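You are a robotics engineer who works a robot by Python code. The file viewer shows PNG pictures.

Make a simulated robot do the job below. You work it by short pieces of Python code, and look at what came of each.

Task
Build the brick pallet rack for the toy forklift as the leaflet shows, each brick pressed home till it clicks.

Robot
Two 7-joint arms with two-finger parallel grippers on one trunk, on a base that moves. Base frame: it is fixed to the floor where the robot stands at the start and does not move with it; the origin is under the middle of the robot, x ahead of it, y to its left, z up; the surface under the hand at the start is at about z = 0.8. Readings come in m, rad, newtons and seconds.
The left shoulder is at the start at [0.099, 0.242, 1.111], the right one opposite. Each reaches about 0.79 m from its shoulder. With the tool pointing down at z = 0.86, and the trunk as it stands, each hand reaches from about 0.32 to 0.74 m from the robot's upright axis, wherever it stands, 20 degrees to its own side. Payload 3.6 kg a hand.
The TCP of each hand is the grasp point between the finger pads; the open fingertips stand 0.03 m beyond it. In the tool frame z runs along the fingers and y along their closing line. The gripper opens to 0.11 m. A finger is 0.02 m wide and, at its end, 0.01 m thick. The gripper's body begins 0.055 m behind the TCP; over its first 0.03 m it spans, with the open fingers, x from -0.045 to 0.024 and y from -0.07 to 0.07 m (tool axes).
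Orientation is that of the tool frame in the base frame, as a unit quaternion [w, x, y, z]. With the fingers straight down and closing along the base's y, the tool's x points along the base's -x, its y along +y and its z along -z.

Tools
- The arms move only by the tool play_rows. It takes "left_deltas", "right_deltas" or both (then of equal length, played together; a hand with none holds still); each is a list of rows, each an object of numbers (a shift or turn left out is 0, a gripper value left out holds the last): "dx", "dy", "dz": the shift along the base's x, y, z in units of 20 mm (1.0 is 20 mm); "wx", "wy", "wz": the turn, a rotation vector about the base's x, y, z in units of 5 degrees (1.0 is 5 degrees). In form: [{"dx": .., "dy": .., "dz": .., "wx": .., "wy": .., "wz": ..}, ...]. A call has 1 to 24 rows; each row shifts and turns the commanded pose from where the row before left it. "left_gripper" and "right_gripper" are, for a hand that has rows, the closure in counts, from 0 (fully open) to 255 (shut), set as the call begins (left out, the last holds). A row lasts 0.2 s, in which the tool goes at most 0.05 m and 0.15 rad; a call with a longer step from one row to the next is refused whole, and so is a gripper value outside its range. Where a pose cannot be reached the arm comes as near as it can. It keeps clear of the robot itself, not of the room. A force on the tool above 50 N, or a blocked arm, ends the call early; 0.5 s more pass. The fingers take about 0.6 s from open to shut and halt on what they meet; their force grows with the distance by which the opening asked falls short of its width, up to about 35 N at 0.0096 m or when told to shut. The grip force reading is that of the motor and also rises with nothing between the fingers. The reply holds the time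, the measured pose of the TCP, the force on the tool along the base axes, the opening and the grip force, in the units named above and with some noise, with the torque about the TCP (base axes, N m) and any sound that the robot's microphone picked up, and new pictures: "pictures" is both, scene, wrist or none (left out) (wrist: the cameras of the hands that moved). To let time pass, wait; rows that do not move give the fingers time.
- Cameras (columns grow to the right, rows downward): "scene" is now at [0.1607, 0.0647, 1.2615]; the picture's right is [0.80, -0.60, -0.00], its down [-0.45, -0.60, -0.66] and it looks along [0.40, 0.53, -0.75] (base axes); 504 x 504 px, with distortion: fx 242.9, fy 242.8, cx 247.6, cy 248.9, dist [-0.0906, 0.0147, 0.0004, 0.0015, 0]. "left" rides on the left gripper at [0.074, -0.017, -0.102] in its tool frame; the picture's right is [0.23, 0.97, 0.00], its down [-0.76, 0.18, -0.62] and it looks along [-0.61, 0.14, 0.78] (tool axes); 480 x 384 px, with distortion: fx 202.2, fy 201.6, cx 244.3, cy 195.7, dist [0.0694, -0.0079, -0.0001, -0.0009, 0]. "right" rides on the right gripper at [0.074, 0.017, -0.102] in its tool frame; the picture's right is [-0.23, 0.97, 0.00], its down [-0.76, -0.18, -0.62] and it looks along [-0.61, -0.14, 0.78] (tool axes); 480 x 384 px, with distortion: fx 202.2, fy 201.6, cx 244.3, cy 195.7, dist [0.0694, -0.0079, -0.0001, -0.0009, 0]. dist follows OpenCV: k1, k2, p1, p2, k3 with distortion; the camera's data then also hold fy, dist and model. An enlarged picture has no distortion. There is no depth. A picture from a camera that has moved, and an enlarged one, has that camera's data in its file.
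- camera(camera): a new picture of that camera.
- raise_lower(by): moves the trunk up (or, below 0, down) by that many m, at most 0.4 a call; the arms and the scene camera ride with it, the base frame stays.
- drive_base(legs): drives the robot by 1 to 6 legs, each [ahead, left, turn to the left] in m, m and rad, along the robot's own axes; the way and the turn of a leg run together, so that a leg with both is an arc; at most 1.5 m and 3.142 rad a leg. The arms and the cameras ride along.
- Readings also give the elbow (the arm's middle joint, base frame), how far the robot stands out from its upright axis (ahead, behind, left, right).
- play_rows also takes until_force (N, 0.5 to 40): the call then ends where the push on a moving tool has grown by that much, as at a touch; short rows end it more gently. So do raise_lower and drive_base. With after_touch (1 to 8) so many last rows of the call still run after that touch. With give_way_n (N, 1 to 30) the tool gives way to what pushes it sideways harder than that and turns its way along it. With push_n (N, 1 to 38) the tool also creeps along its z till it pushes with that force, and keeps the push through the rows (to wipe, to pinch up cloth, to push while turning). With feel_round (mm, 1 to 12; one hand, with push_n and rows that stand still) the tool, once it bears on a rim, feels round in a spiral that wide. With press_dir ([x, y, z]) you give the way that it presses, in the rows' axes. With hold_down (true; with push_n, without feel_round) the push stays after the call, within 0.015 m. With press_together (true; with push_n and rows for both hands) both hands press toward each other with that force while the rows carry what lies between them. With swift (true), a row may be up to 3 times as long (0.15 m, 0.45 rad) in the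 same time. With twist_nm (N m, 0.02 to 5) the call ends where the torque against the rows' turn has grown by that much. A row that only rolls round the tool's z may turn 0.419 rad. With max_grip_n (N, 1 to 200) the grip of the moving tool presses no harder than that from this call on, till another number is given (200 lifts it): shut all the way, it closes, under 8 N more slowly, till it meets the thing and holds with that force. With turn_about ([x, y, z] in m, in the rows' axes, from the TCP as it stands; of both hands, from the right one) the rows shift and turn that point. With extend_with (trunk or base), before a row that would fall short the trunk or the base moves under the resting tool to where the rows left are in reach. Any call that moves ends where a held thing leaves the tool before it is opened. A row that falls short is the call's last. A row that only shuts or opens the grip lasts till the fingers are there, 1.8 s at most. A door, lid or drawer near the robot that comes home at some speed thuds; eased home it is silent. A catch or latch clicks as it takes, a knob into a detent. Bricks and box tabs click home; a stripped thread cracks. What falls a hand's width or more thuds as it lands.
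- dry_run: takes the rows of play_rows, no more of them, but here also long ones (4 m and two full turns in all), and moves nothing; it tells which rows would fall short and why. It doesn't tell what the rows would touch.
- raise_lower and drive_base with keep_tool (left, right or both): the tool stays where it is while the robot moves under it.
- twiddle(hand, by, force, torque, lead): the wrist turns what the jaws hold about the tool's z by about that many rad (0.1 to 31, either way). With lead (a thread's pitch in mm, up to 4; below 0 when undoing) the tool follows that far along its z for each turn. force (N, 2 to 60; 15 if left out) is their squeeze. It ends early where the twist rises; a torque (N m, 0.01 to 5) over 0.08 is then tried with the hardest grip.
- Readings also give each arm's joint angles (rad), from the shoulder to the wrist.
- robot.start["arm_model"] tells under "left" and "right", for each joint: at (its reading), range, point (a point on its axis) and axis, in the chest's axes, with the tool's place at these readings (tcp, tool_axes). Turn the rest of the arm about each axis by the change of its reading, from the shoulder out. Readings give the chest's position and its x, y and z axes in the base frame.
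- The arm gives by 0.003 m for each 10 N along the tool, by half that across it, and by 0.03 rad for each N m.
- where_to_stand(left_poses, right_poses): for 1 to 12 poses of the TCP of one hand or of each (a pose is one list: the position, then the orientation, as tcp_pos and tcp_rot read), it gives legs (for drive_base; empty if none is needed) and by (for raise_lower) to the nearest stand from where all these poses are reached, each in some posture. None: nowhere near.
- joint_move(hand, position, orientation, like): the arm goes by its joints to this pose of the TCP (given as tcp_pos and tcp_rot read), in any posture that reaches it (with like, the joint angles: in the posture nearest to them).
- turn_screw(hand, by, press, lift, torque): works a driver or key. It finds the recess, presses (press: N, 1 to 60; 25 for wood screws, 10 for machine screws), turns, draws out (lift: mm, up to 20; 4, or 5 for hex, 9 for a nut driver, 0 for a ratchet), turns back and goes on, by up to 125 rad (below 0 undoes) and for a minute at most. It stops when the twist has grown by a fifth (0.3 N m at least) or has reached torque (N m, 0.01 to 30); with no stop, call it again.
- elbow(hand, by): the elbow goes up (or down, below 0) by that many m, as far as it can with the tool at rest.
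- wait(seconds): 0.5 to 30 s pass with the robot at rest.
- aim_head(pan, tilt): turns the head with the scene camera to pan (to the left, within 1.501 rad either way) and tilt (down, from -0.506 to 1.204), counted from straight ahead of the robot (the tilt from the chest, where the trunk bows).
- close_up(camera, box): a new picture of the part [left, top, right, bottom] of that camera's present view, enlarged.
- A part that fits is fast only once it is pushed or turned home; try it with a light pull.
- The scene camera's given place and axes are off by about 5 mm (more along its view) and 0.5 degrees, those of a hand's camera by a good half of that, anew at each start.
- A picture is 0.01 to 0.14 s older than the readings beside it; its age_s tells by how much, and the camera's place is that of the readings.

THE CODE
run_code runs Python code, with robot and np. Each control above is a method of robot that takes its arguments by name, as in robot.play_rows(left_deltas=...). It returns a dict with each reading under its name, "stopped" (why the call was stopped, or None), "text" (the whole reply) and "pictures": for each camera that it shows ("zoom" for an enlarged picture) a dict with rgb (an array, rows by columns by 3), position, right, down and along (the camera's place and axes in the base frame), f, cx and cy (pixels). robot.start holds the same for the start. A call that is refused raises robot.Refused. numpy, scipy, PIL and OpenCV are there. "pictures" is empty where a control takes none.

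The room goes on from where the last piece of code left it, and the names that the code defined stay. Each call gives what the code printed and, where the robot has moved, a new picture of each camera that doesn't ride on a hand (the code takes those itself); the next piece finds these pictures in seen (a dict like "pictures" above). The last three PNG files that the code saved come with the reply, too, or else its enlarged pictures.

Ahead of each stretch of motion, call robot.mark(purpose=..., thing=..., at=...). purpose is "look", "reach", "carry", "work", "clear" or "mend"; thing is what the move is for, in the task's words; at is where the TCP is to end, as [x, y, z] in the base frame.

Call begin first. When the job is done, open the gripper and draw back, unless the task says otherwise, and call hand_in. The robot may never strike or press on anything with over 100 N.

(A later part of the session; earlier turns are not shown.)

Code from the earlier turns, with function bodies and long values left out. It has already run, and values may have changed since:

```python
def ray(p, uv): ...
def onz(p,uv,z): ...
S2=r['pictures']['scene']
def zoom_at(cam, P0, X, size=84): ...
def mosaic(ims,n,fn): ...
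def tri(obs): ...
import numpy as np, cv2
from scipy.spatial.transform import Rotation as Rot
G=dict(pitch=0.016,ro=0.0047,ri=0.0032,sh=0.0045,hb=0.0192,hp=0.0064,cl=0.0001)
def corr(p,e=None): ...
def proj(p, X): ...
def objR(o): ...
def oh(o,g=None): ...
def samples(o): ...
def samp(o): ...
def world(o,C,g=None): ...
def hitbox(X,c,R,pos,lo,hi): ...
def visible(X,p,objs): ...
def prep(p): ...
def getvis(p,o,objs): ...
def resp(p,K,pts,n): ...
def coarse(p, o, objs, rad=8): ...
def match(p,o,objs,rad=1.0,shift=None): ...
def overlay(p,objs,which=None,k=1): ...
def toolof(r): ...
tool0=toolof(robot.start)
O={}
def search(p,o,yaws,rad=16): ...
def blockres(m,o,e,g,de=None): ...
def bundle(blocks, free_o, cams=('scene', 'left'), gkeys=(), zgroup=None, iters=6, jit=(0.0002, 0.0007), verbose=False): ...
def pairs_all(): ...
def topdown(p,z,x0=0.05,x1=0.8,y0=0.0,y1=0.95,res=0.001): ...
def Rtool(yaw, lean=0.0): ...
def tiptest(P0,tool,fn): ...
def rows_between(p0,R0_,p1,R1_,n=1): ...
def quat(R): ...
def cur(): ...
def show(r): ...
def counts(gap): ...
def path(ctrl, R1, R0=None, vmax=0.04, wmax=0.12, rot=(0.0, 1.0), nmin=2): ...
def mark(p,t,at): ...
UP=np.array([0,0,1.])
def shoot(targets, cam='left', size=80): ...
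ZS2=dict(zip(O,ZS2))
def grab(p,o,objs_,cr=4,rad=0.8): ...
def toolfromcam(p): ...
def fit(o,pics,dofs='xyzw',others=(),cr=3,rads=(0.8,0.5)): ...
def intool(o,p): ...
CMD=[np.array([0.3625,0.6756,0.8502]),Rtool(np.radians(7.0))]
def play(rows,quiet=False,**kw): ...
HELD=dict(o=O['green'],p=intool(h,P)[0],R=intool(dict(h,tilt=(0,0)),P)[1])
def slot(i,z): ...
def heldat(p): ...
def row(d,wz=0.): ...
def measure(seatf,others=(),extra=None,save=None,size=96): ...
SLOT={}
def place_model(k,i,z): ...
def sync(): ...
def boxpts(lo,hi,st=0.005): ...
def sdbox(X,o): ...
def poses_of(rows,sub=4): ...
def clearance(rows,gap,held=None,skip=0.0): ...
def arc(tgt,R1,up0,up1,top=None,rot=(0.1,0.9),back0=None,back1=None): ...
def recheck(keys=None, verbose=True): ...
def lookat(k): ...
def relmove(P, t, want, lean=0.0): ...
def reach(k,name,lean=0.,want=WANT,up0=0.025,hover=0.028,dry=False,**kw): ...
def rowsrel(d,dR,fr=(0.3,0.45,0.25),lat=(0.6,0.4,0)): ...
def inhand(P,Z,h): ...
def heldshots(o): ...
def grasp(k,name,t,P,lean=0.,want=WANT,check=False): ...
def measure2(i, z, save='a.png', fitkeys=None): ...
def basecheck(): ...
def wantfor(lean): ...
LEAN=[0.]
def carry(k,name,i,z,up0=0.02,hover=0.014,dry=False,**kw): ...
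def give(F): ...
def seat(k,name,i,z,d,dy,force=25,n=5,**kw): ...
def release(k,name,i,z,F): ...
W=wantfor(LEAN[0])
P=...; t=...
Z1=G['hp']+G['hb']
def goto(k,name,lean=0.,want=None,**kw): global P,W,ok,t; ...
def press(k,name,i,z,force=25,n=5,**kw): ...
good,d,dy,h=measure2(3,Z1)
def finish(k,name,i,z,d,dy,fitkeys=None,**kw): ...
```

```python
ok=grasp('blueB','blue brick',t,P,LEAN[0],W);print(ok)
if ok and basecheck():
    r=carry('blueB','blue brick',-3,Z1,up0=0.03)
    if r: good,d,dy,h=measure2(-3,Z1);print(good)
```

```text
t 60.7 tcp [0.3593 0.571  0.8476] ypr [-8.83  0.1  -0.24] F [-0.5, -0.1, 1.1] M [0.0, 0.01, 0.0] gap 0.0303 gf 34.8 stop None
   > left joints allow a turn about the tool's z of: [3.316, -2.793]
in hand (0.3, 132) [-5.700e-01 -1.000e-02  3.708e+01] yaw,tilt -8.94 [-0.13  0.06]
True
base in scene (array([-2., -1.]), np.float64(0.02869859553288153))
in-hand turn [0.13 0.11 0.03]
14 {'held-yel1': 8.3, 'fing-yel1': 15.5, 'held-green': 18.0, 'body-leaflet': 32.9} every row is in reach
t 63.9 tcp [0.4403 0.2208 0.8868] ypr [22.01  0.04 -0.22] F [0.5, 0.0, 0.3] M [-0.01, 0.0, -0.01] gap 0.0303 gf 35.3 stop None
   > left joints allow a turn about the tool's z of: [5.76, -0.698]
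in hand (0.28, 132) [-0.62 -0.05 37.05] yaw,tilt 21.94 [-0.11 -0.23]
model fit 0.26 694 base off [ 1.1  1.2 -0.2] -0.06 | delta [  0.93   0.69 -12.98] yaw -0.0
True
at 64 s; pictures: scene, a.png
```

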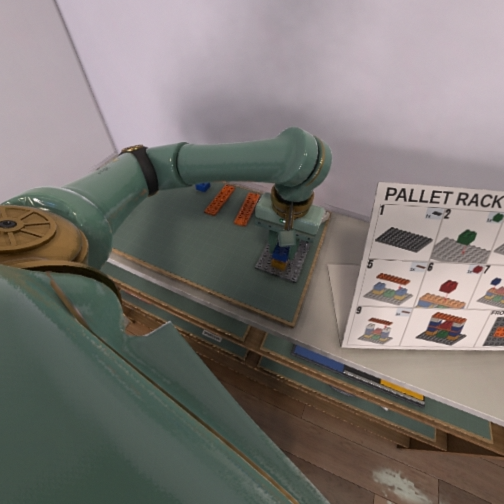

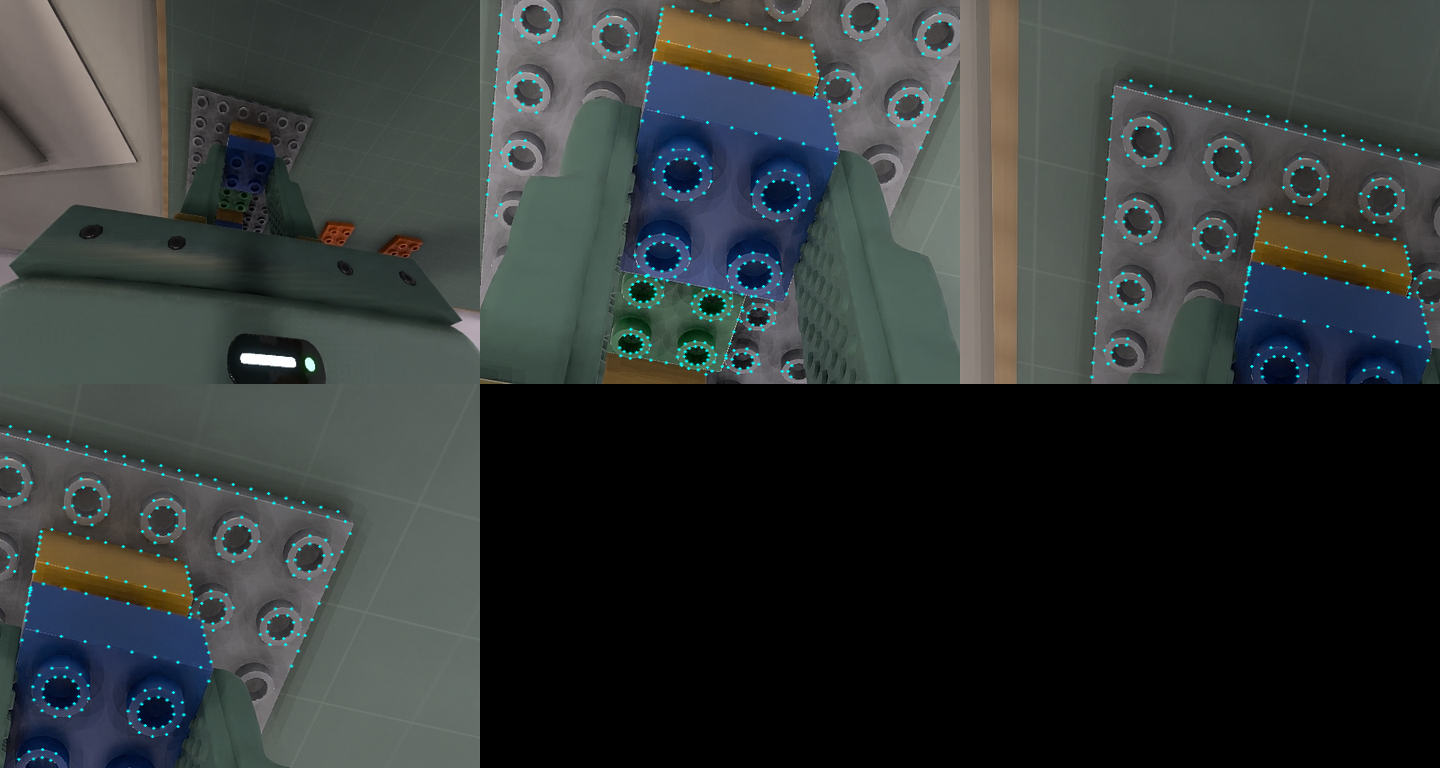

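```python
WP=np.array([0,0,0.0312])
if finish('blueB','blue brick',-3,Z1,d,dy): goto('or2','orange plate',want=WP,up0=0.028)
```

```text
t 64.5 tcp [0.442  0.2208 0.8785] ypr [22.01  0.04 -0.22] F [-0.4, 0.6, -0.6] M [-0.03, -0.02, 0.02] gap 0.0303 gf 35.0 stop None
   > left joints allow a turn about the tool's z of: [5.585, -0.698]
in hand (0.22, 133) [-0.46 -0.2  36.89] yaw,tilt 21.92 [-0.46 -0.09]
model fit 0.25 676 base off [-1.1 -1.1  0.3] 0.0 | delta [-0.11  0.85 -5.7 ] yaw 0.03
t 65.4 tcp [0.4425 0.2216 0.8767] ypr [21.9   0.04 -0.22] F [0.8, -1.2, 0.7] M [0.01, -0.01, -0.04] gap 0.0303 gf 34.5 stop None
   > left joints allow a turn about the tool's z of: [5.585, -0.698]
in hand (0.27, 136) [-0.39 -0.3  36.76] yaw,tilt 21.87 [-0.74 -0.11]
model fit 0.25 646 base off [ 1.  -0.8  0.6] 0.02 | delta [-0.1   0.25 -3.63] yaw 0.1
t 66.6 tcp [0.4413 0.2218 0.8725] ypr [21.9  -0.07 -0.25] F [-1.2, -0.3, 24.7] M [0.07, 0.25, -0.05] gap 0.0303 gf 35.0 stop None
   > left joints allow a turn about the tool's z of: [5.585, -0.698]
   > heard: click
in hand (0.25, 138) [-0.44 -0.21 36.81] yaw,tilt 21.9 [-0.39 -0.14]
model fit 0.25 648 base off [-1.2  0.3 -0.7] 0.03 | delta [-0.17  0.2  -0.07] yaw 0.09
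clicked True True
eased [-2.4, 0.2, 4.7]
t 68.3 tcp [0.4424 0.2225 0.874 ] ypr [21.9   0.04 -0.22] F [-0.3, -0.1, 0.4] M [0.02, 0.02, -0.01] gap 0.0523 gf 0.1 stop None
   > left joints allow a turn about the tool's z of: [5.585, -0.698]
11 {'fing-blueB': 7.0, 'fing-yel1': 8.8, 'fing-or2': 10.0, 'body-leaflet': 34.2} every row is in reach
t 71.0 tcp [0.5164 0.4032 0.8671] ypr [28.24 -0.03  0.11] F [0.6, 0.2, 0.4] M [-0.01, 0.02, -0.02] gap 0.0523 gf 0.0 stop None
   > left joints allow a turn about the tool's z of: [5.061, -1.396]
or2 score 0.0284 (0.24, 794) off [ 1.  -0.4 -0.7] -0.02 intool [-2.2  0.7 56.7]
True [ 0.00177458  0.00178189 -0.02554097]
at 71 s; pictures: scene, b.png, a.png
```

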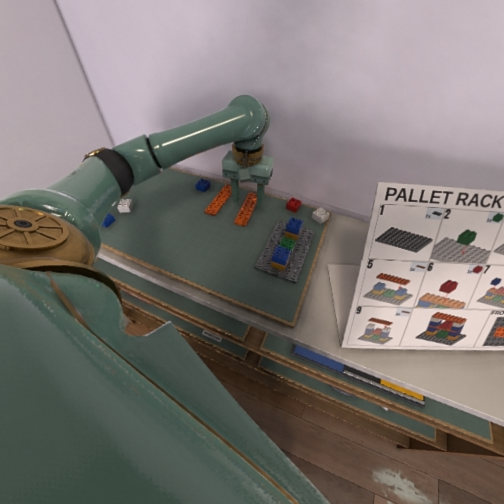

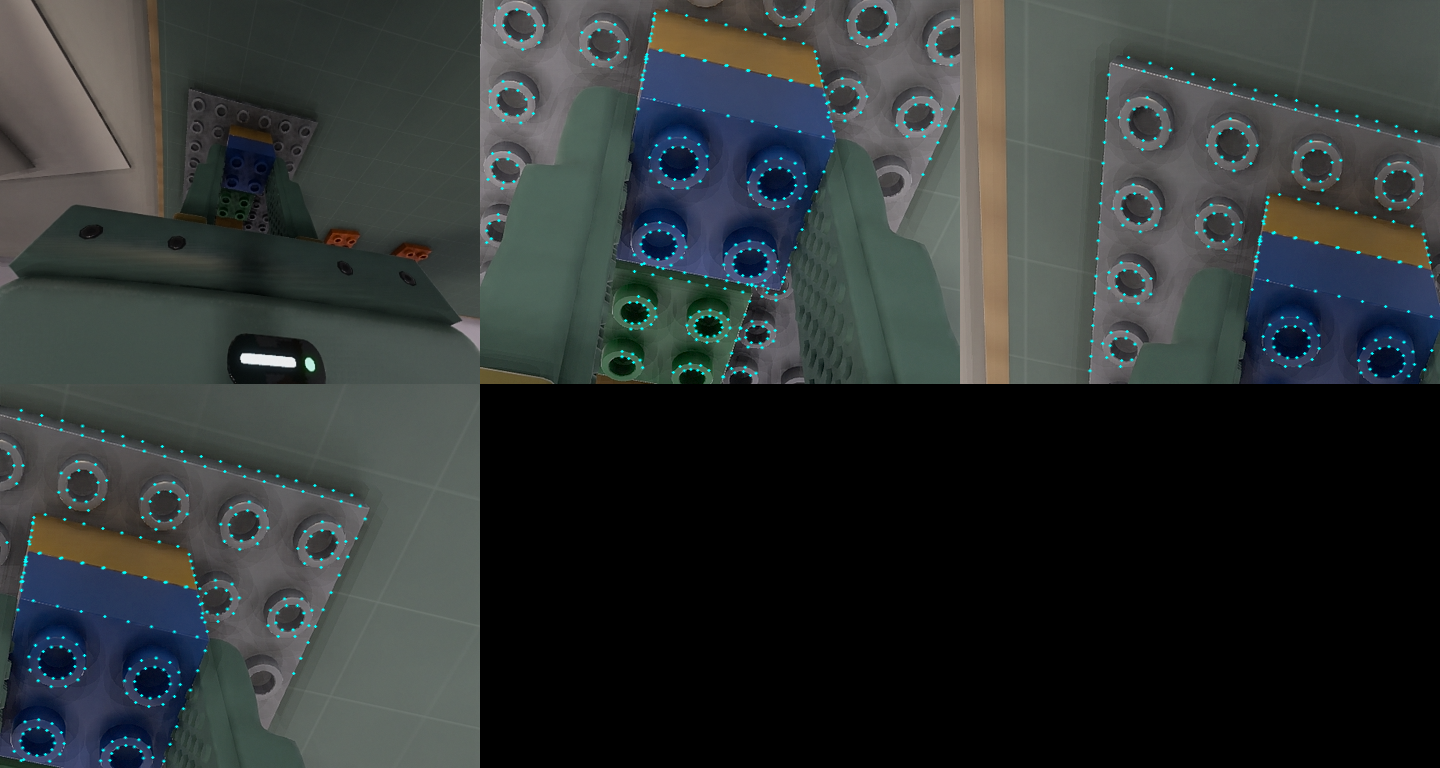

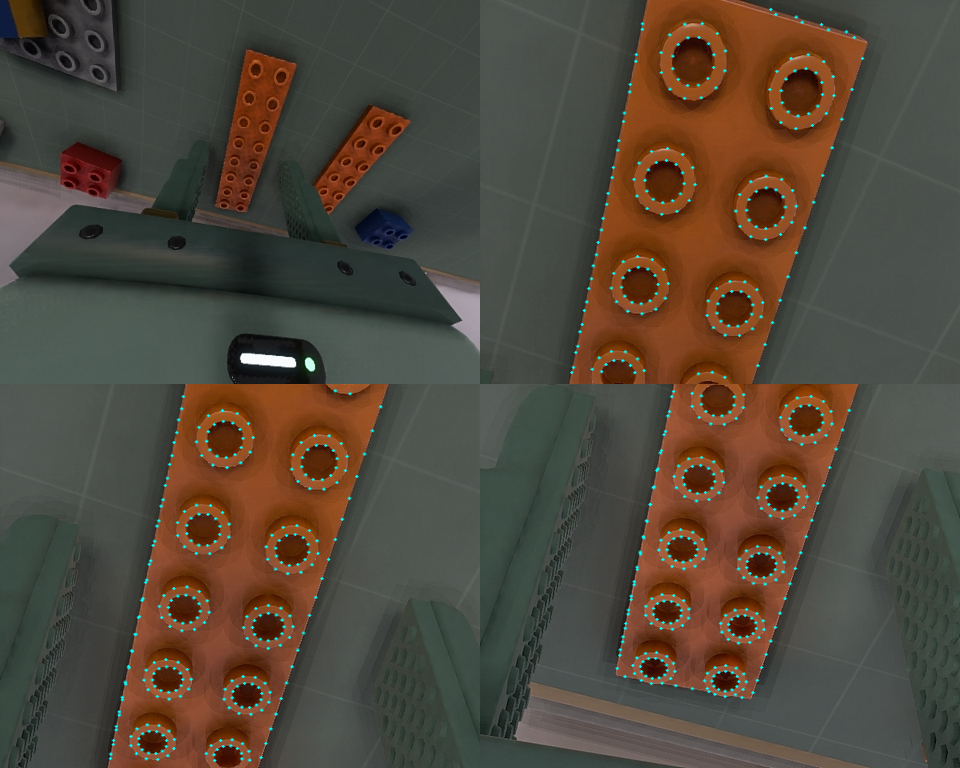

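```python
d,R1=relmove(P,t,WP+[0,0,0.0003]);dR=Rot.from_euler('z',t['yaw']-np.arctan2(-toolfromcam(P)[1][0,1],toolfromcam(P)[1][1,1])).as_matrix()
O['or2'].update(pos=np.array([t['pos'][0],t['pos'][1],0.8119]),yaw=t['yaw'])
mark('reach','orange plate',CMD[0]+d);r=play(rowsrel(d,dR,fr=(0.3,0.4,0.22,0.08),lat=(0.6,0.4,0,0)))
HELD.update(o=O['or2'],p=WP.copy(),R=R1.T@objR(dict(t,tilt=(0,0))))
P,Z=shoot(heldshots(O['or2']));f=inhand(P,Z,heldat(P))
if HELD['p'][2]<0.0322 and r['left_contact_force'][2]<4:
    r=play([{}],left_gripper=255)
    P,Z=shoot(heldshots(O['or2']));h=heldat(P);f=inhand(P,Z,h)
    mosaic([P['rgb']]+[overlay(z,[h]) for z in Z],3,'a.png')
```

```text
t 72.1 tcp [0.518  0.4061 0.8419] ypr [28.38  0.    0.  ] F [0.6, 0.1, 0.8] M [-0.08, -0.01, 0.05] gap 0.0523 gf 0.4 stop None
   > left joints allow a turn about the tool's z of: [4.887, -1.396]
in hand (0.25, 522) [ 0.59 -0.73 31.8 ] yaw,tilt 28.2 [-0.05  0.05]
t 72.9 tcp [0.518  0.4056 0.8419] ypr [28.38  0.    0.  ] F [-0.8, 1.7, 1.3] M [-0.03, 0.02, -0.03] gap 0.0306 gf 35.7 stop None
   > left joints allow a turn about the tool's z of: [4.887, -1.396]
in hand (0.23, 468) [ 0.67 -0.05 31.64] yaw,tilt 28.49 [-0.28 -0.11]
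at 73 s; pictures: scene, a.png
```

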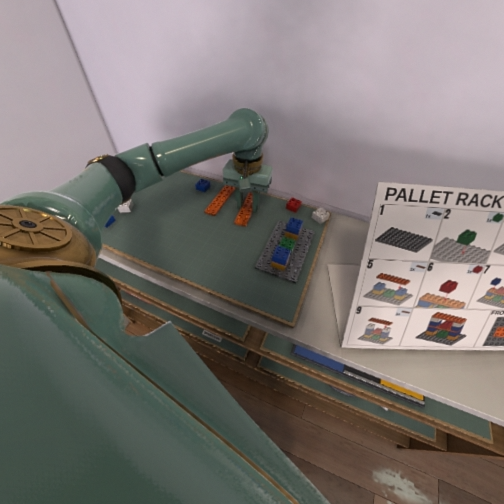

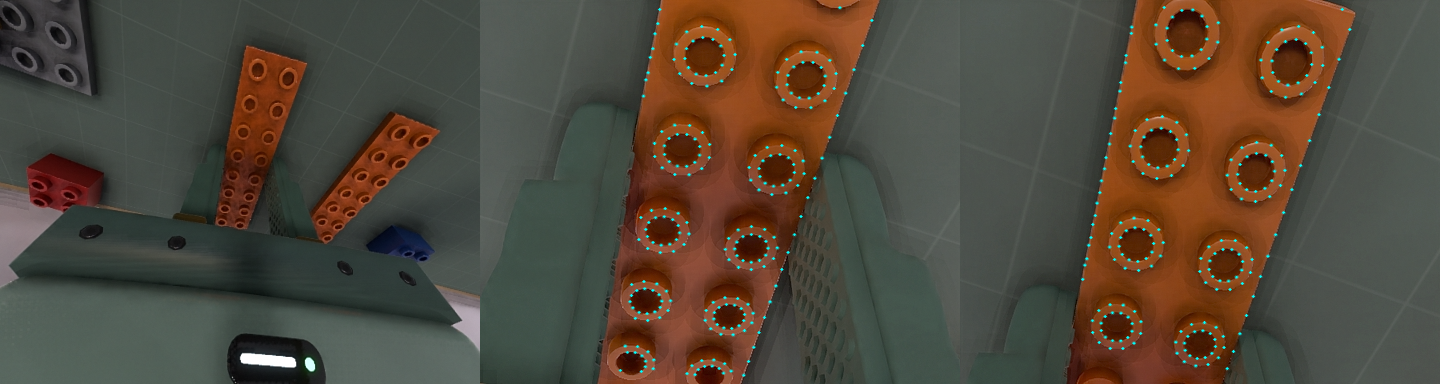

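```python
Z2=G['hp']+2*G['hb']
if basecheck():
    r=carry('or2','orange plate',0,Z2,up0=0.035)
    if r: good,d,dy,h=measure2(0,Z2);print(good)
```

```text
base in scene (array([-3., -2.]), np.float64(0.028712290800161164))
in-hand turn [-0.35  0.   -0.05]
10 {'held-blueD': 8.3, 'held-blueB': 8.3, 'body-leaflet': 33.0} every row is in reach
t 75.3 tcp [0.486  0.2372 0.8973] ypr [ 2.249e+01 -2.000e-02  1.100e-01] F [-0.4, -0.4, -0.1] M [0.05, -0.01, 0.01] gap 0.0306 gf 35.6 stop None
   > left joints allow a turn about the tool's z of: [5.585, -0.873]
in hand (0.24, 451) [ 0.67 -0.1  31.6 ] yaw,tilt 22.4 [-0.35 -0.17]
model fit 0.25 654 base off [0.5 0.6 0.7] -0.02 | delta [  1.19   2.07 -11.93] yaw -0.42
True
at 75 s; pictures: scene, a.png
```

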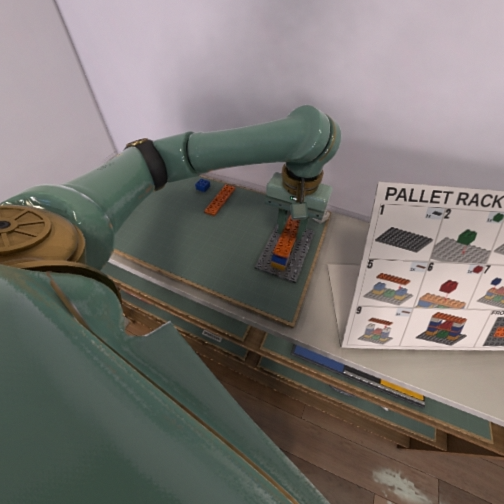

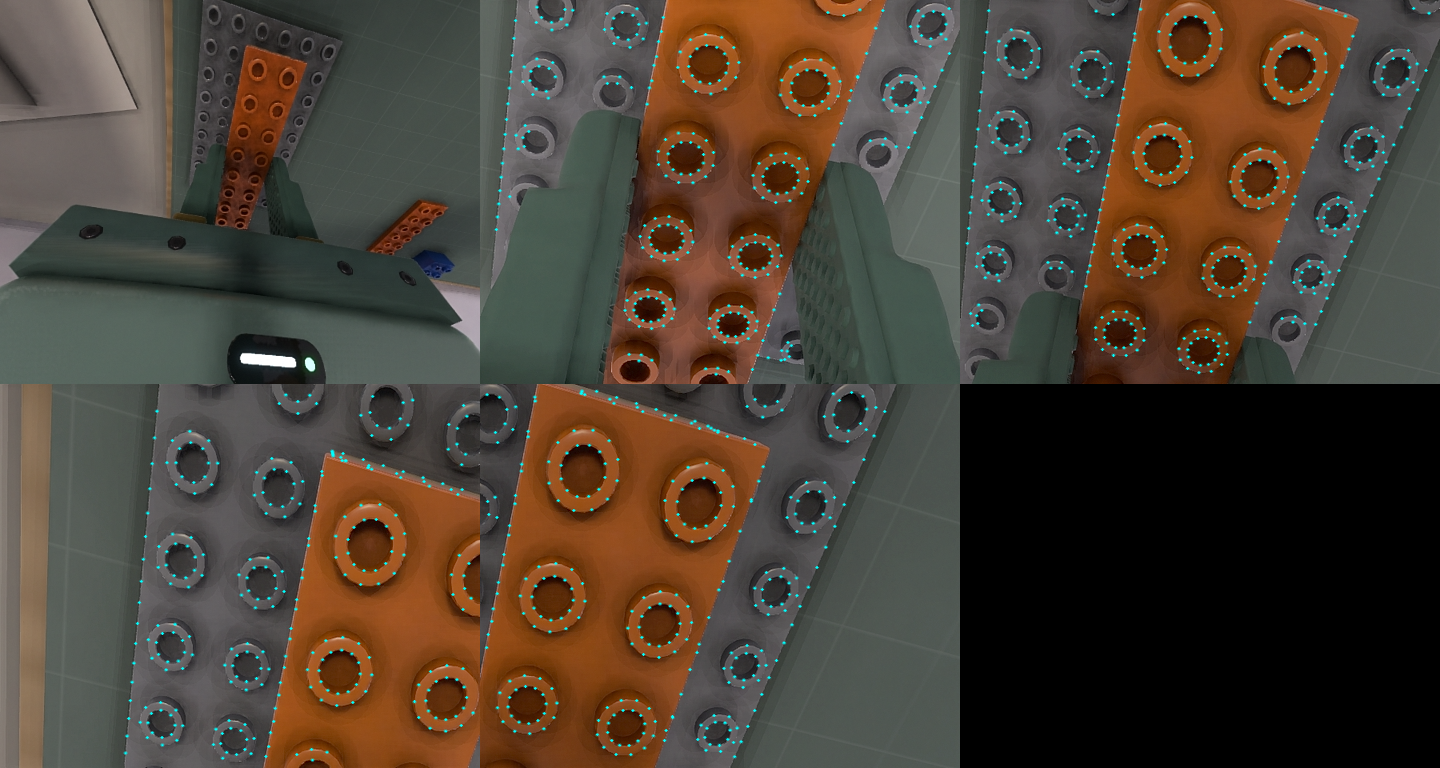

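```python
def slot(i,z):
    b=O['base'];return b['pos']+objR(b)@[i*0.016,0,z]
import inspect
def measure2(i,z,save='a.png',fitkeys=None):
    o=HELD['o'];hs=heldshots(o);b=O['base'];Rb=objR(b)
    ex=[(slot(min(max(i-2.5,-4),4),0.01)+Rb@[0,y,0],100) for y in(-0.028,0.028)]+[(O[k]['pos']+UP*0.015,100) for k in(fitkeys or [])]
    P,Z=shoot(hs+ex);h=heldat(P);f=inhand(P,Z[:len(hs)],h)
    old_b=dict(b);built=[O[k] for k in SLOT]
    def sync2():
        sync()
        for x in built: x['tilt']=b.get('tilt',(0,0))
    for it,rad in enumerate((0.8,0.6,0.5)):
        sync2();ob=[b,h]+built;bl=[]
        for p in Z:
            for x in [b]+built:
                m=None
                if it==0:
                    c=coarse(p,x,ob,3)
                    if c is not None and c[1]>0.015: m=match(p,x,ob,rad,c[0])
                else: m=match(p,x,ob,rad)
                if m:
                    if x is not b:
                        ii,zz=SLOT[x['name']];C=m['C'].copy()
                        C[:,0,0]+=ii; C[:,4,2]=(C[:,4,2]*oh(x)+zz)/oh(b);m['C']=C
                    else: m['w']=m['w']*(m['K']!=3)
                    bl.append((m,b))
        res=bundle(bl,[(b,'xyzw' if it==0 else 'xyzwab')],cams=(),jit=None,iters=5)[1]
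        if it==0: d0=slot(i,z)-h['pos']
    sync2();d=slot(i,z)-h['pos'];dy=b['yaw']-h['yaw'];MEAS.update(tilt=np.array(b['tilt'])-h['tilt'])
    print('model fit',round(res,2),sum(len(m['uv']) for m,_ in bl),'base off',((b['pos']-old_b['pos'])*1000).round(1),np.degrees(b['tilt']).round(2),'d0',(d0*1000).round(2),'| delta',(d*1000).round(2),'yaw',np.degrees(dy).round(2),'tilt',np.degrees(MEAS['tilt']).round(2))
    if save: mosaic([P['rgb']]+[overlay(p,[b,h]+built) for p in Z],3,save)
    good=res<0.6 and f is not None and f[0]<0.6 and np.linalg.norm(b['pos']-old_b['pos'])<0.005
    if good:
        b['pos']=(b['pos']+old_b['pos'])/2;b['pos'][2]=0.8119
    else: b.update(old_b)
    b['tilt']=(0,0);sync()
    return good,d,dy,h
MEAS={}
good,d,dy,h=measure2(0,Z2,save=None)
mark('carry','orange plate',CMD[0]+d+UP*0.003)
r=play(rowsrel(d+UP*0.006,Rot.from_euler('z',dy).as_matrix(),fr=(0.5,0.5),lat=(0.8,0.2)))
good,d,dy,h=measure2(0,Z2)
```

```text
in hand (0.24, 452) [ 0.66 -0.09 31.61] yaw,tilt 22.4 [-0.31 -0.17]
model fit 0.24 657 base off [0.3 0.3 0.7] [0.04 0.02] d0 [  1.22   2.07 -11.98] | delta [  1.22   2.04 -11.95] yaw -0.42 tilt [0.36 0.19]
t 76.1 tcp [0.4847 0.2393 0.8911] ypr [ 2.19e+01 -2.00e-02  1.10e-01] F [0.3, 1.1, -0.2] M [0.02, 0.01, -0.02] gap 0.0306 gf 35.0 stop None
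   > left joints allow a turn about the tool's z of: [5.585, -0.873]
in hand (0.23, 454) [ 0.66 -0.07 31.64] yaw,tilt 21.89 [-0.31 -0.19]
model fit 0.28 818 base off [-1.7 -0.5  0. ] [ 0.56 -0.16] d0 [ 0.18  0.63 -6.01] | delta [ 0.24  0.29 -6.05] yaw 0.23 tilt [0.88 0.03]
at 76 s; pictures: scene, a.png
```

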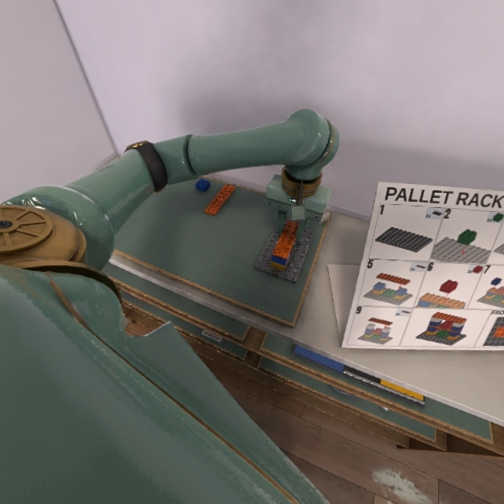

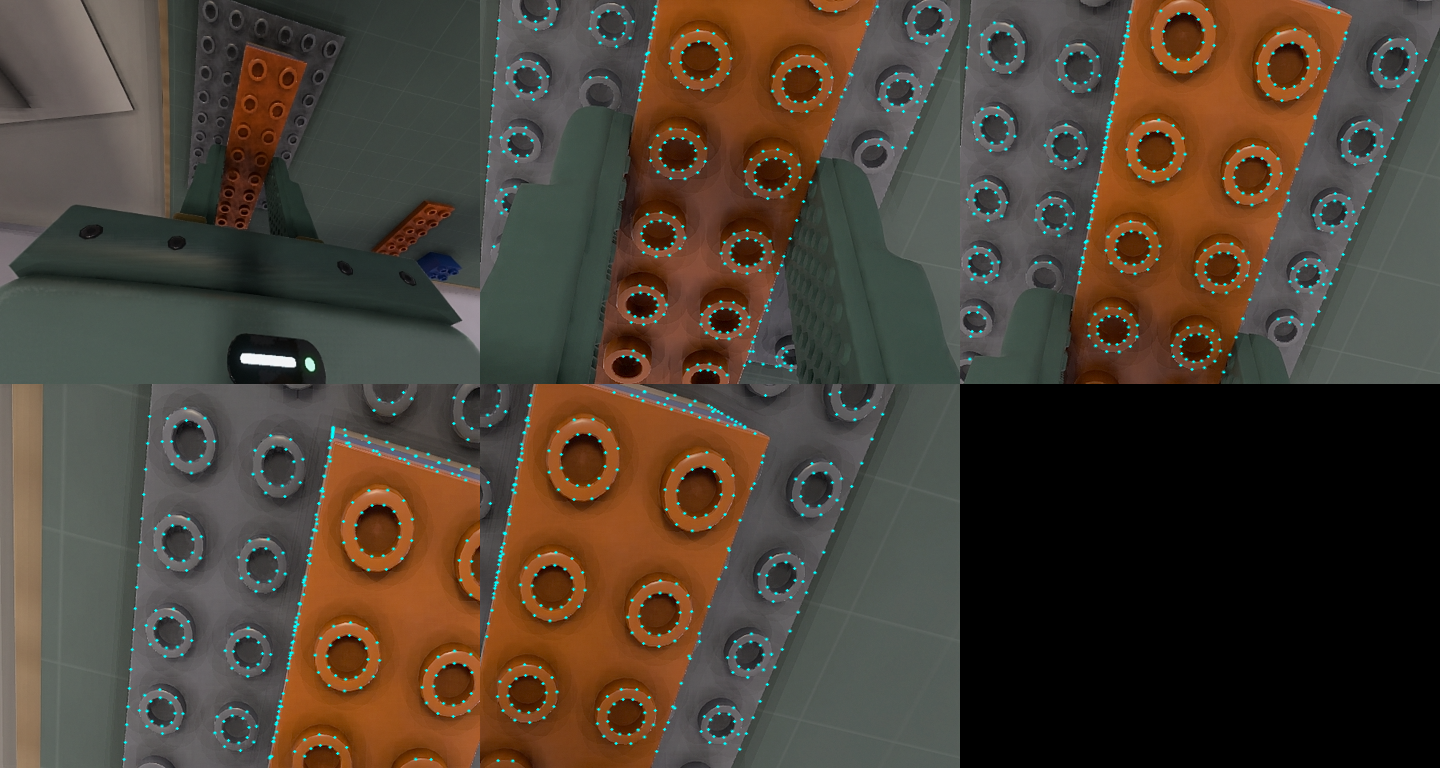

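```python
_vis=visible
def visible(X,p,objs):
    v=_vis(X,p,objs)
    if INFL.get('h') is not None and len(objs)>1:
        o=INFL['h'];e=0.0012;hx,hy=o['n'][0]*.008+e,o['n'][1]*.008+e
        if np.abs((X-o['pos'])@objR(o))[:,2].mean()>0 and ((X-o['pos'])@objR(o))[:,2].min()<-0.001:
            v&=~hitbox(X,p['position'],objR(o),o['pos'],np.array([-hx,-hy,-0.0005]),np.array([hx,hy,oh(o)+e]))
    return v
INFL={}
_inhand=inhand
def inhand(P,Z,h):
    INFL['h']=None;f=_inhand(P,Z,h);INFL['h']=h;return f
_m2=measure2
def measure2(*a,**k):
    out=_m2(*a,**k);INFL['h']=None;return out
_lookat=lookat
def lookat(k):
    INFL['h']=None;return _lookat(k)
for j in range(2): good,d,dy,h=measure2(0,Z2)
```

```text
in hand (0.23, 454) [ 0.66 -0.06 31.65] yaw,tilt 21.9 [-0.3  -0.19]
model fit 0.25 589 base off [-0.9 -0.3  0.1] [ 0.04 -0.06] d0 [ 0.17  0.67 -6.05] | delta [ 0.14  0.63 -6.01] yaw 0.14 tilt [0.34 0.13]
in hand (0.23, 454) [ 0.66 -0.07 31.64] yaw,tilt 21.9 [-0.33 -0.19]
model fit 0.25 591 base off [-0.4 -0.1  0.1] [ 0.06 -0.01] d0 [ 0.17  0.67 -6.04] | delta [ 0.17  0.64 -6.01] yaw 0.13 tilt [0.39 0.18]
at 76 s; pictures: a.png
```

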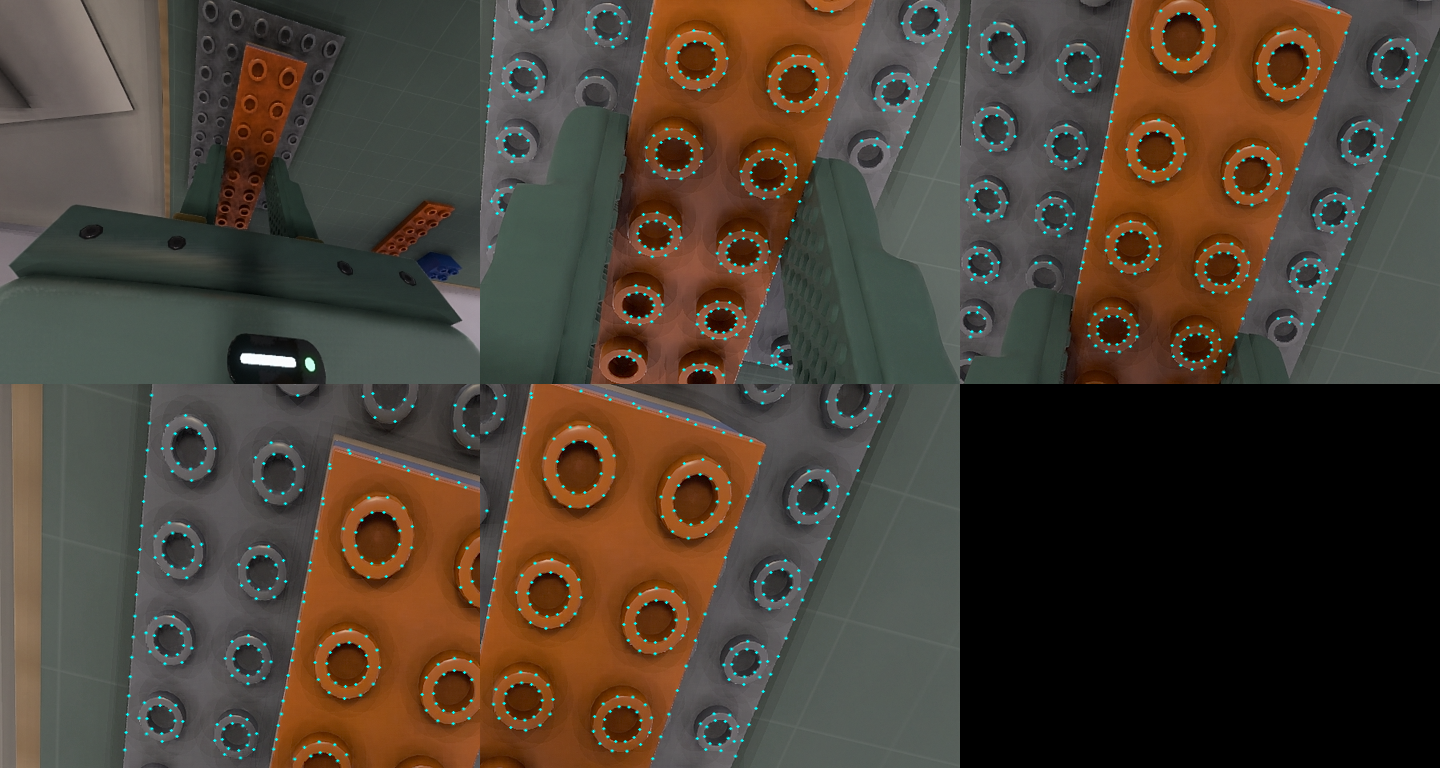

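```python
r=play(rowsrel(d+UP*0.003,Rot.from_euler('z',dy).as_matrix(),fr=(0.2,0.8),lat=(1,0)))
good,d,dy,h=measure2(0,Z2)
```

```text
t 76.8 tcp [0.4871 0.2406 0.8904] ypr [21.9   0.09  0.13] F [-1.9, -0.2, 1.1] M [0.04, -0.01, 0.0] gap 0.0306 gf 34.7 stop None
   > left joints allow a turn about the tool's z of: [5.411, -0.873]
in hand (0.2, 469) [ 0.64 -0.04 31.67] yaw,tilt 21.76 [-0.22 -0.12]
model fit 0.24 582 base off [1.4 0.9 0.6] [ 0.06 -0.06] d0 [-0.02 -0.01 -3.54] | delta [-0.1  -0.09 -3.46] yaw 0.03 tilt [0.27 0.06]
at 77 s; pictures: scene, a.png
```

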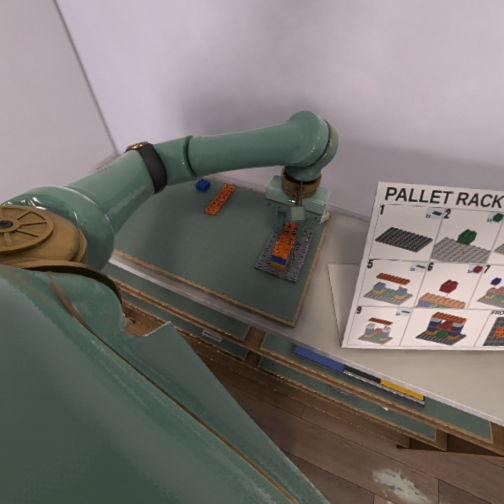

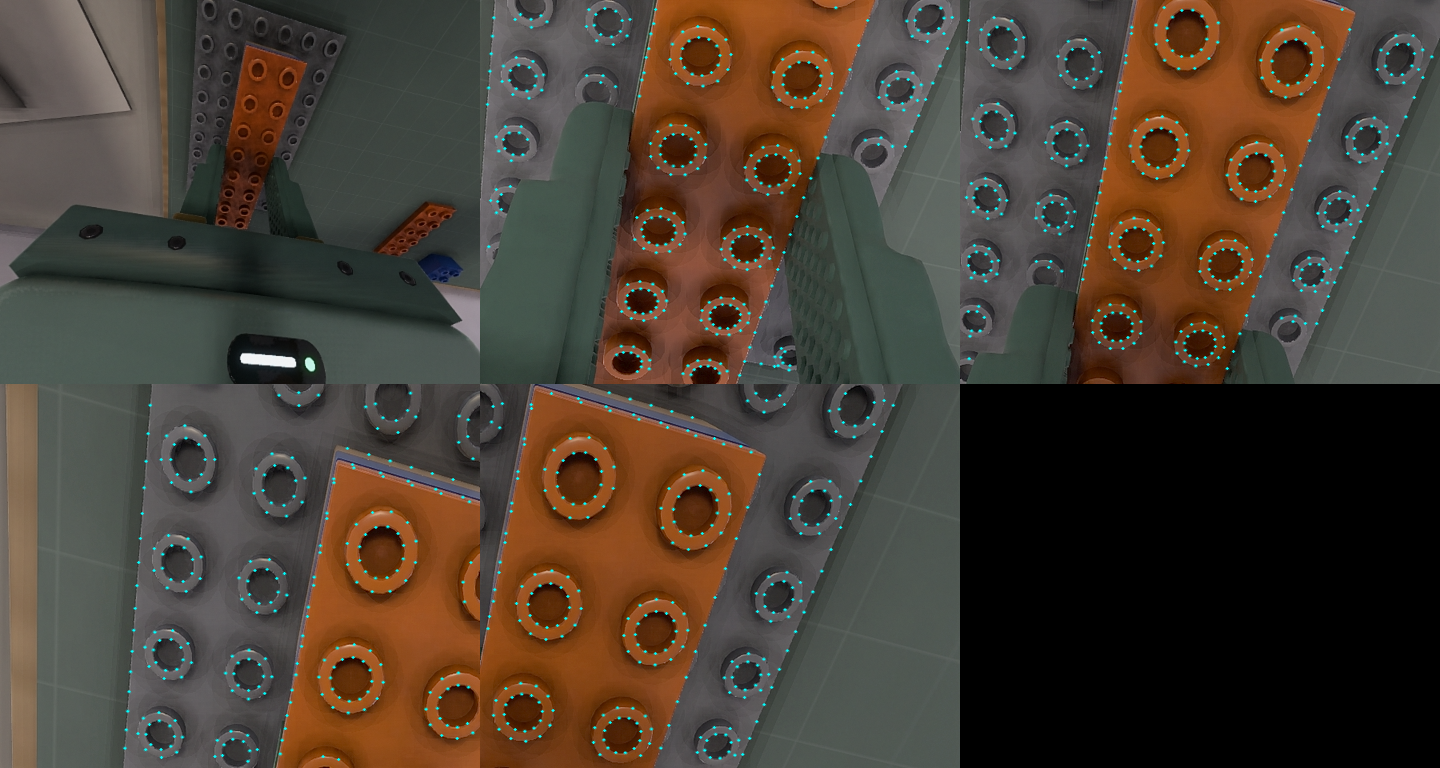

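```python
mark('work','orange plate',cur()[0]-UP*0.0035)
r=play([{}]*7,push_n=36);F=r['left_contact_force'][2]
good,d,dy,h=measure2(0,Z2)
```

```text
t 78.4 tcp [0.4874 0.2399 0.8859] ypr [ 2.179e+01 -7.000e-01 -2.000e-02] F [-4.4, 3.0, 37.1] M [0.07, 0.14, -0.04] gap 0.0306 gf 34.7 stop None
   > left joints allow a turn about the tool's z of: [5.411, -0.873]
   > heard: click
in hand (0.22, 477) [ 0.71 -0.05 31.43] yaw,tilt 21.88 [-0.13 -0.18]
model fit 0.25 571 base off [ 0.   0.3 -0.1] [0.01 0.03] d0 [-0.11  0.02 -0.01] | delta [-0.09  0.01 -0.02] yaw 0.0 tilt [0.14 0.2 ]
at 78 s; pictures: scene, a.png
```

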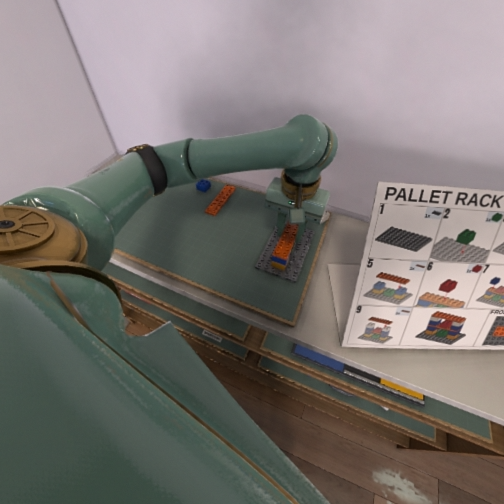

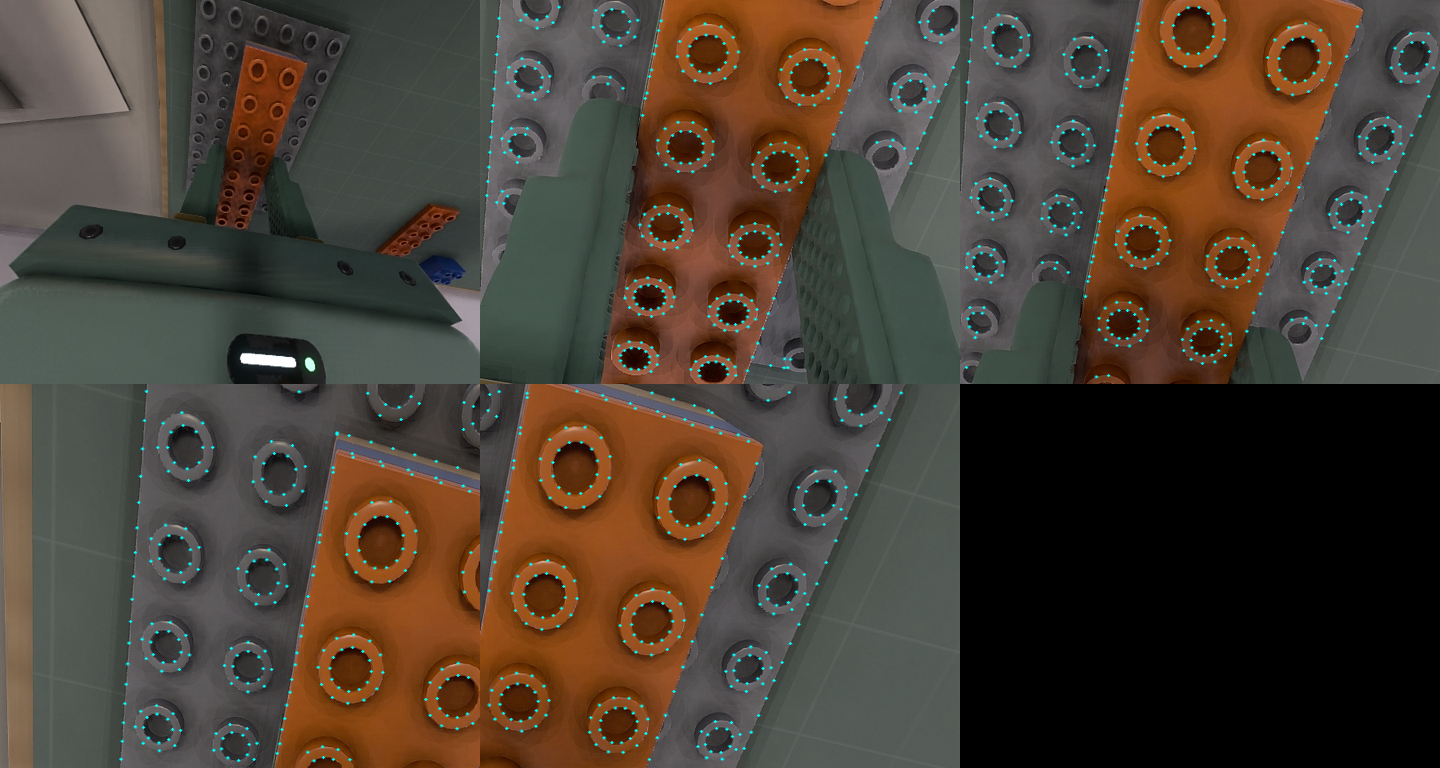

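```python
release('or2','orange plate',0,Z2,F)
for ln in(12,16,20,24):
    print(ln);reach('red','red brick',np.radians(ln),wantfor(np.radians(ln)),up0=0.025,dry=True)
```

```text
eased [2.2, -0.2, 1.7]
t 79.7 tcp [0.4863 0.2404 0.8855] ypr [22.37  0.04 -0.22] F [1.0, -0.6, 0.4] M [-0.03, -0.03, 0.01] gap 0.0527 gf 0.1 stop None
   > left joints allow a turn about the tool's z of: [5.411, -0.873]
12
10 {'body-wall': 2.7, 'fing-or2': 8.8, 'fing-red': 10.0, 'fing-white2': 15.9, 'fing-green': 16.6, 'body-leaflet': 34.4} every row is in reach
NOT RUN ['body-wall']
16
10 {'body-wall': 8.7, 'fing-or2': 8.8, 'fing-red': 10.0, 'fing-white2': 15.8, 'fing-green': 16.6, 'body-leaflet': 34.4, 'body-or2': 37.4} every row is in reach
NOT RUN []
20
10 {'fing-or2': 8.8, 'fing-red': 10.0, 'body-wall': 14.8, 'fing-white2': 15.7, 'fing-green': 16.6, 'body-or2': 27.9, 'body-leaflet': 34.4, 'body-blueD': 38.4} every row is in reach
NOT RUN []
24
10 {'fing-or2': 8.8, 'fing-red': 10.0, 'fing-white2': 15.7, 'fing-green': 16.6, 'body-or2': 17.9, 'body-wall': 21.0, 'body-blueD': 32.6, 'body-leaflet': 34.4} every row is in reach
NOT RUN []
at 80 s; pictures: scene
```

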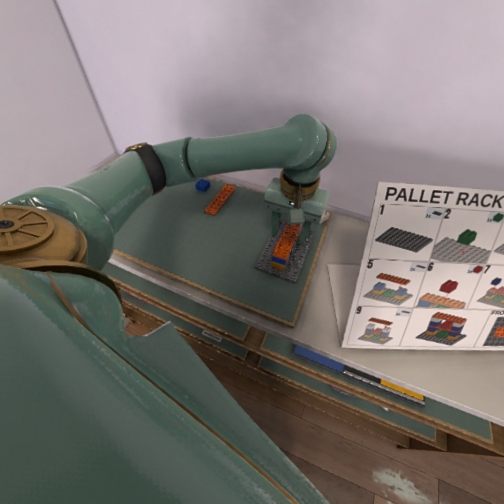

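```python
def drawbox(im,p,tool,lo,hi,k=2,col=(255,255,0)):
    tp,tR=tool[:2];c=np.array([[x,y,z] for x in(lo[0],hi[0]) for y in(lo[1],hi[1]) for z in(lo[2],hi[2])])
    q=(proj(corr(p),c@tR.T+tp)*k).astype(int)
    for i in range(8):
        for j in range(i):
            if bin(i^j).count('1')==1: cv2.line(im,tuple(map(int,q[i])),tuple(map(int,q[j])),col,1,cv2.LINE_AA)
PS,zs=shoot([cur()[0]+UP*0.07],'scene',100)
ims=[]
for p in(zs[0],ZS2['yel1'],ZS2['blueA']):
    im=cv2.resize(p['rgb'],None,fx=1.5,fy=1.5);tool=(p['tool'][0]+UP*0.002,p['tool'][1])
    drawbox(im,p,tool,[.055,-.04,-.135],[.105,.005,-.09],1.5);drawbox(im,p,tool,[-.045,-.07,-.115],[.026,.07,-.055],1.5,(0,255,255));ims.append(im)
p=S2;im=cv2.resize(p['rgb'][:190,:190],None,fx=4,fy=4,interpolation=cv2.INTER_CUBIC)
drawbox(im,p,tool0,[.055,-.04,-.135],[.105,.005,-.09],4);drawbox(im,p,tool0,[-.045,-.07,-.115],[.026,.07,-.055],4,(0,255,255))
mosaic([ims[0],im],2,'a.png')
```

```text
at 80 s; pictures: a.png
```

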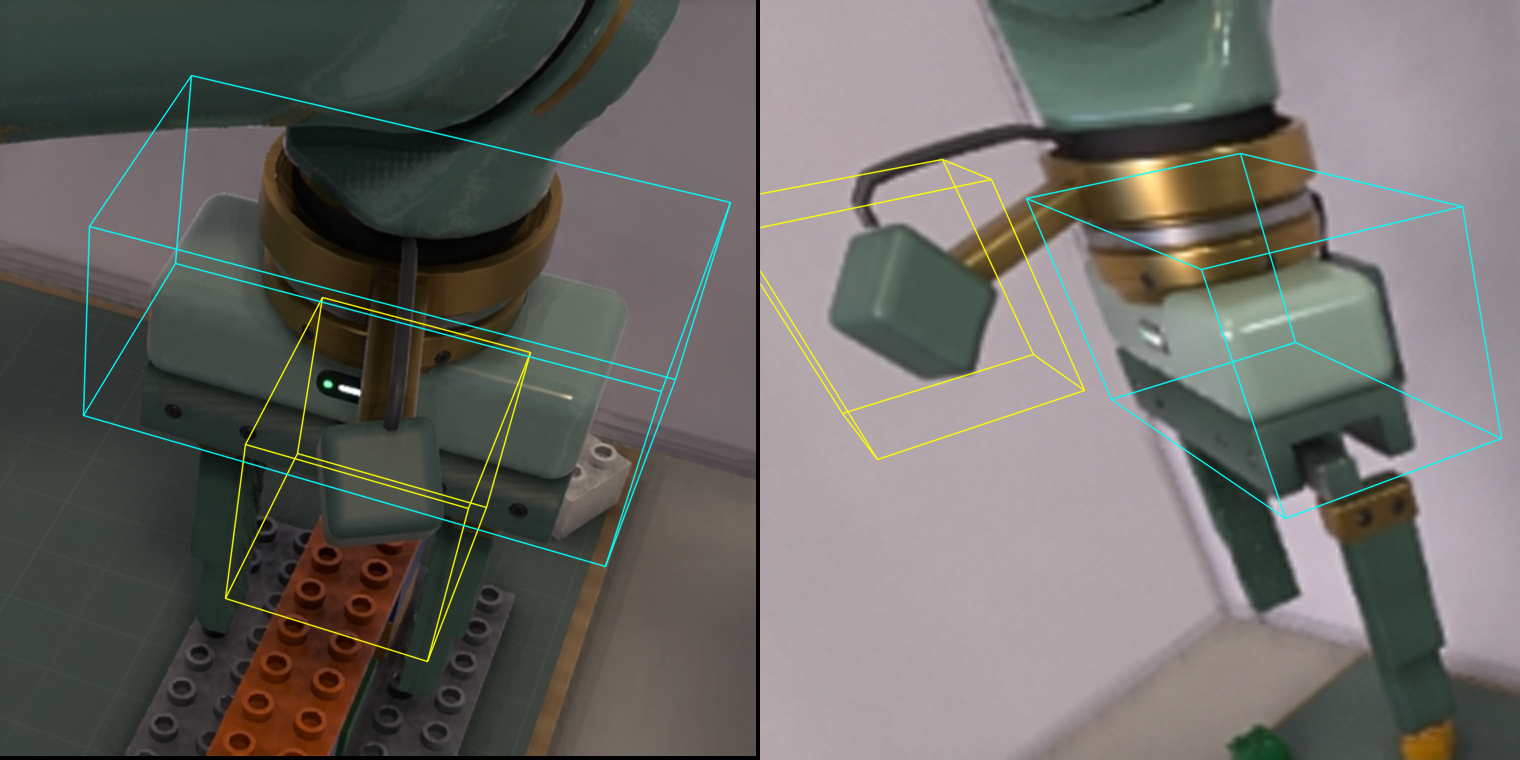

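```python
goto('red','red brick',20,up0=0.025)
```

```text
10 {'fing-or2': 8.8, 'fing-red': 10.0, 'body-wall': 14.8, 'fing-white2': 15.7, 'fing-green': 16.6, 'body-or2': 27.9, 'body-leaflet': 34.4, 'body-blueD': 38.4} every row is in reach
t 82.2 tcp [0.6049 0.3201 0.8726] ypr [ 12.34 -20.     0.74] F [0.2, -0.3, -0.3] M [0.01, 0.05, 0.01] gap 0.0527 gf 0.0 stop None
   > left joints allow a turn about the tool's z of: [4.363, -1.571]
red score 0.0282 (0.31, 146) off [ 1.  -0.1 -0.1] -0.13 intool [12.4 -0.8 62.3]
True [ 0.00122689  0.00021831 -0.02682367]
at 82 s; pictures: scene, a.png
```

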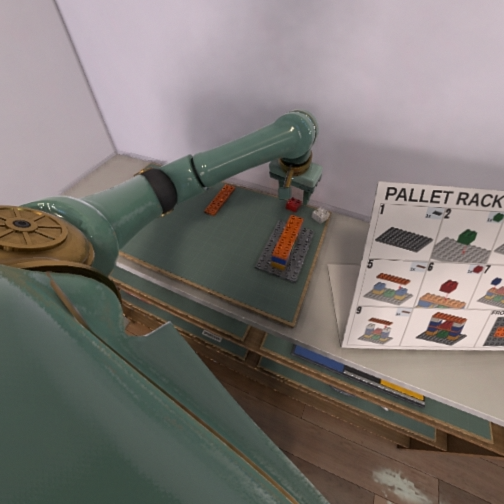

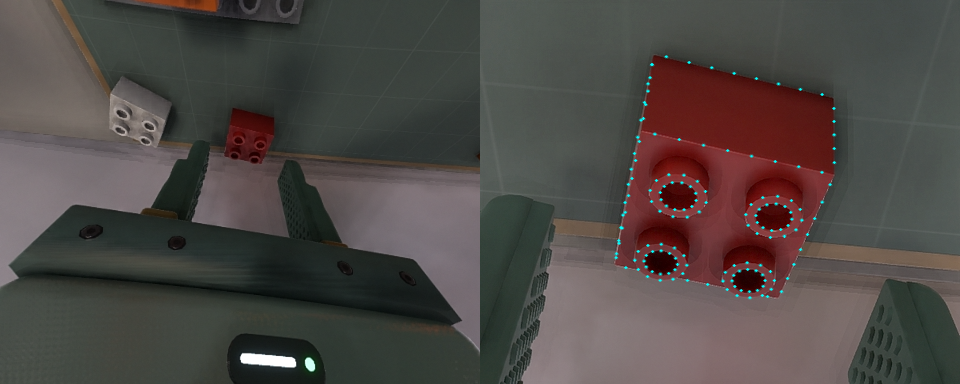

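```python
Z3=Z2+G['hp']
ok=grasp('red','red brick',t,P,LEAN[0],W);print(ok)
if ok and basecheck():
    r=carry('red','red brick',0,Z3,up0=0.05)
    if r: good,d,dy,h=measure2(0,Z3);print(good)
```

```text
t 83.9 tcp [0.6068 0.3205 0.8476] ypr [ 12.46 -20.     0.72] F [0.0, 0.5, 0.4] M [-0.01, 0.0, 0.01] gap 0.0307 gf 34.6 stop None
   > left joints allow a turn about the tool's z of: [4.363, -1.571]
in hand (0.29, 121) [ 5.02 -0.06 36.17] yaw,tilt 12.81 [ 0.08 -0.17]
True
base in scene (array([-1., -2.]), np.float64(0.0285263030058714))
in-hand turn [-0.54 -0.18  0.06]
11 {'held-or2': 8.2, 'fing-or2': 12.5, 'body-wall': 13.5, 'body-or2': 29.0, 'body-leaflet': 34.0} every row is in reach
t 86.6 tcp [0.4797 0.2354 0.9104] ypr [ 21.5  -20.22   0.27] F [-0.7, -0.9, 0.1] M [0.01, -0.02, -0.01] gap 0.0307 gf 34.9 stop None
   > left joints allow a turn about the tool's z of: [5.585, -0.698]
in hand (0.27, 128) [ 5.12 -0.16 35.99] yaw,tilt 21.43 [-0.33 -0.46]
model fit 0.26 771 base off [ 0.5  0.  -0.3] [0.01 0.05] d0 [  1.18   1.99 -13.61] | delta [  1.18   2.   -13.63] yaw 0.49 tilt [0.34 0.52]
True
at 87 s; pictures: scene, a.png
```

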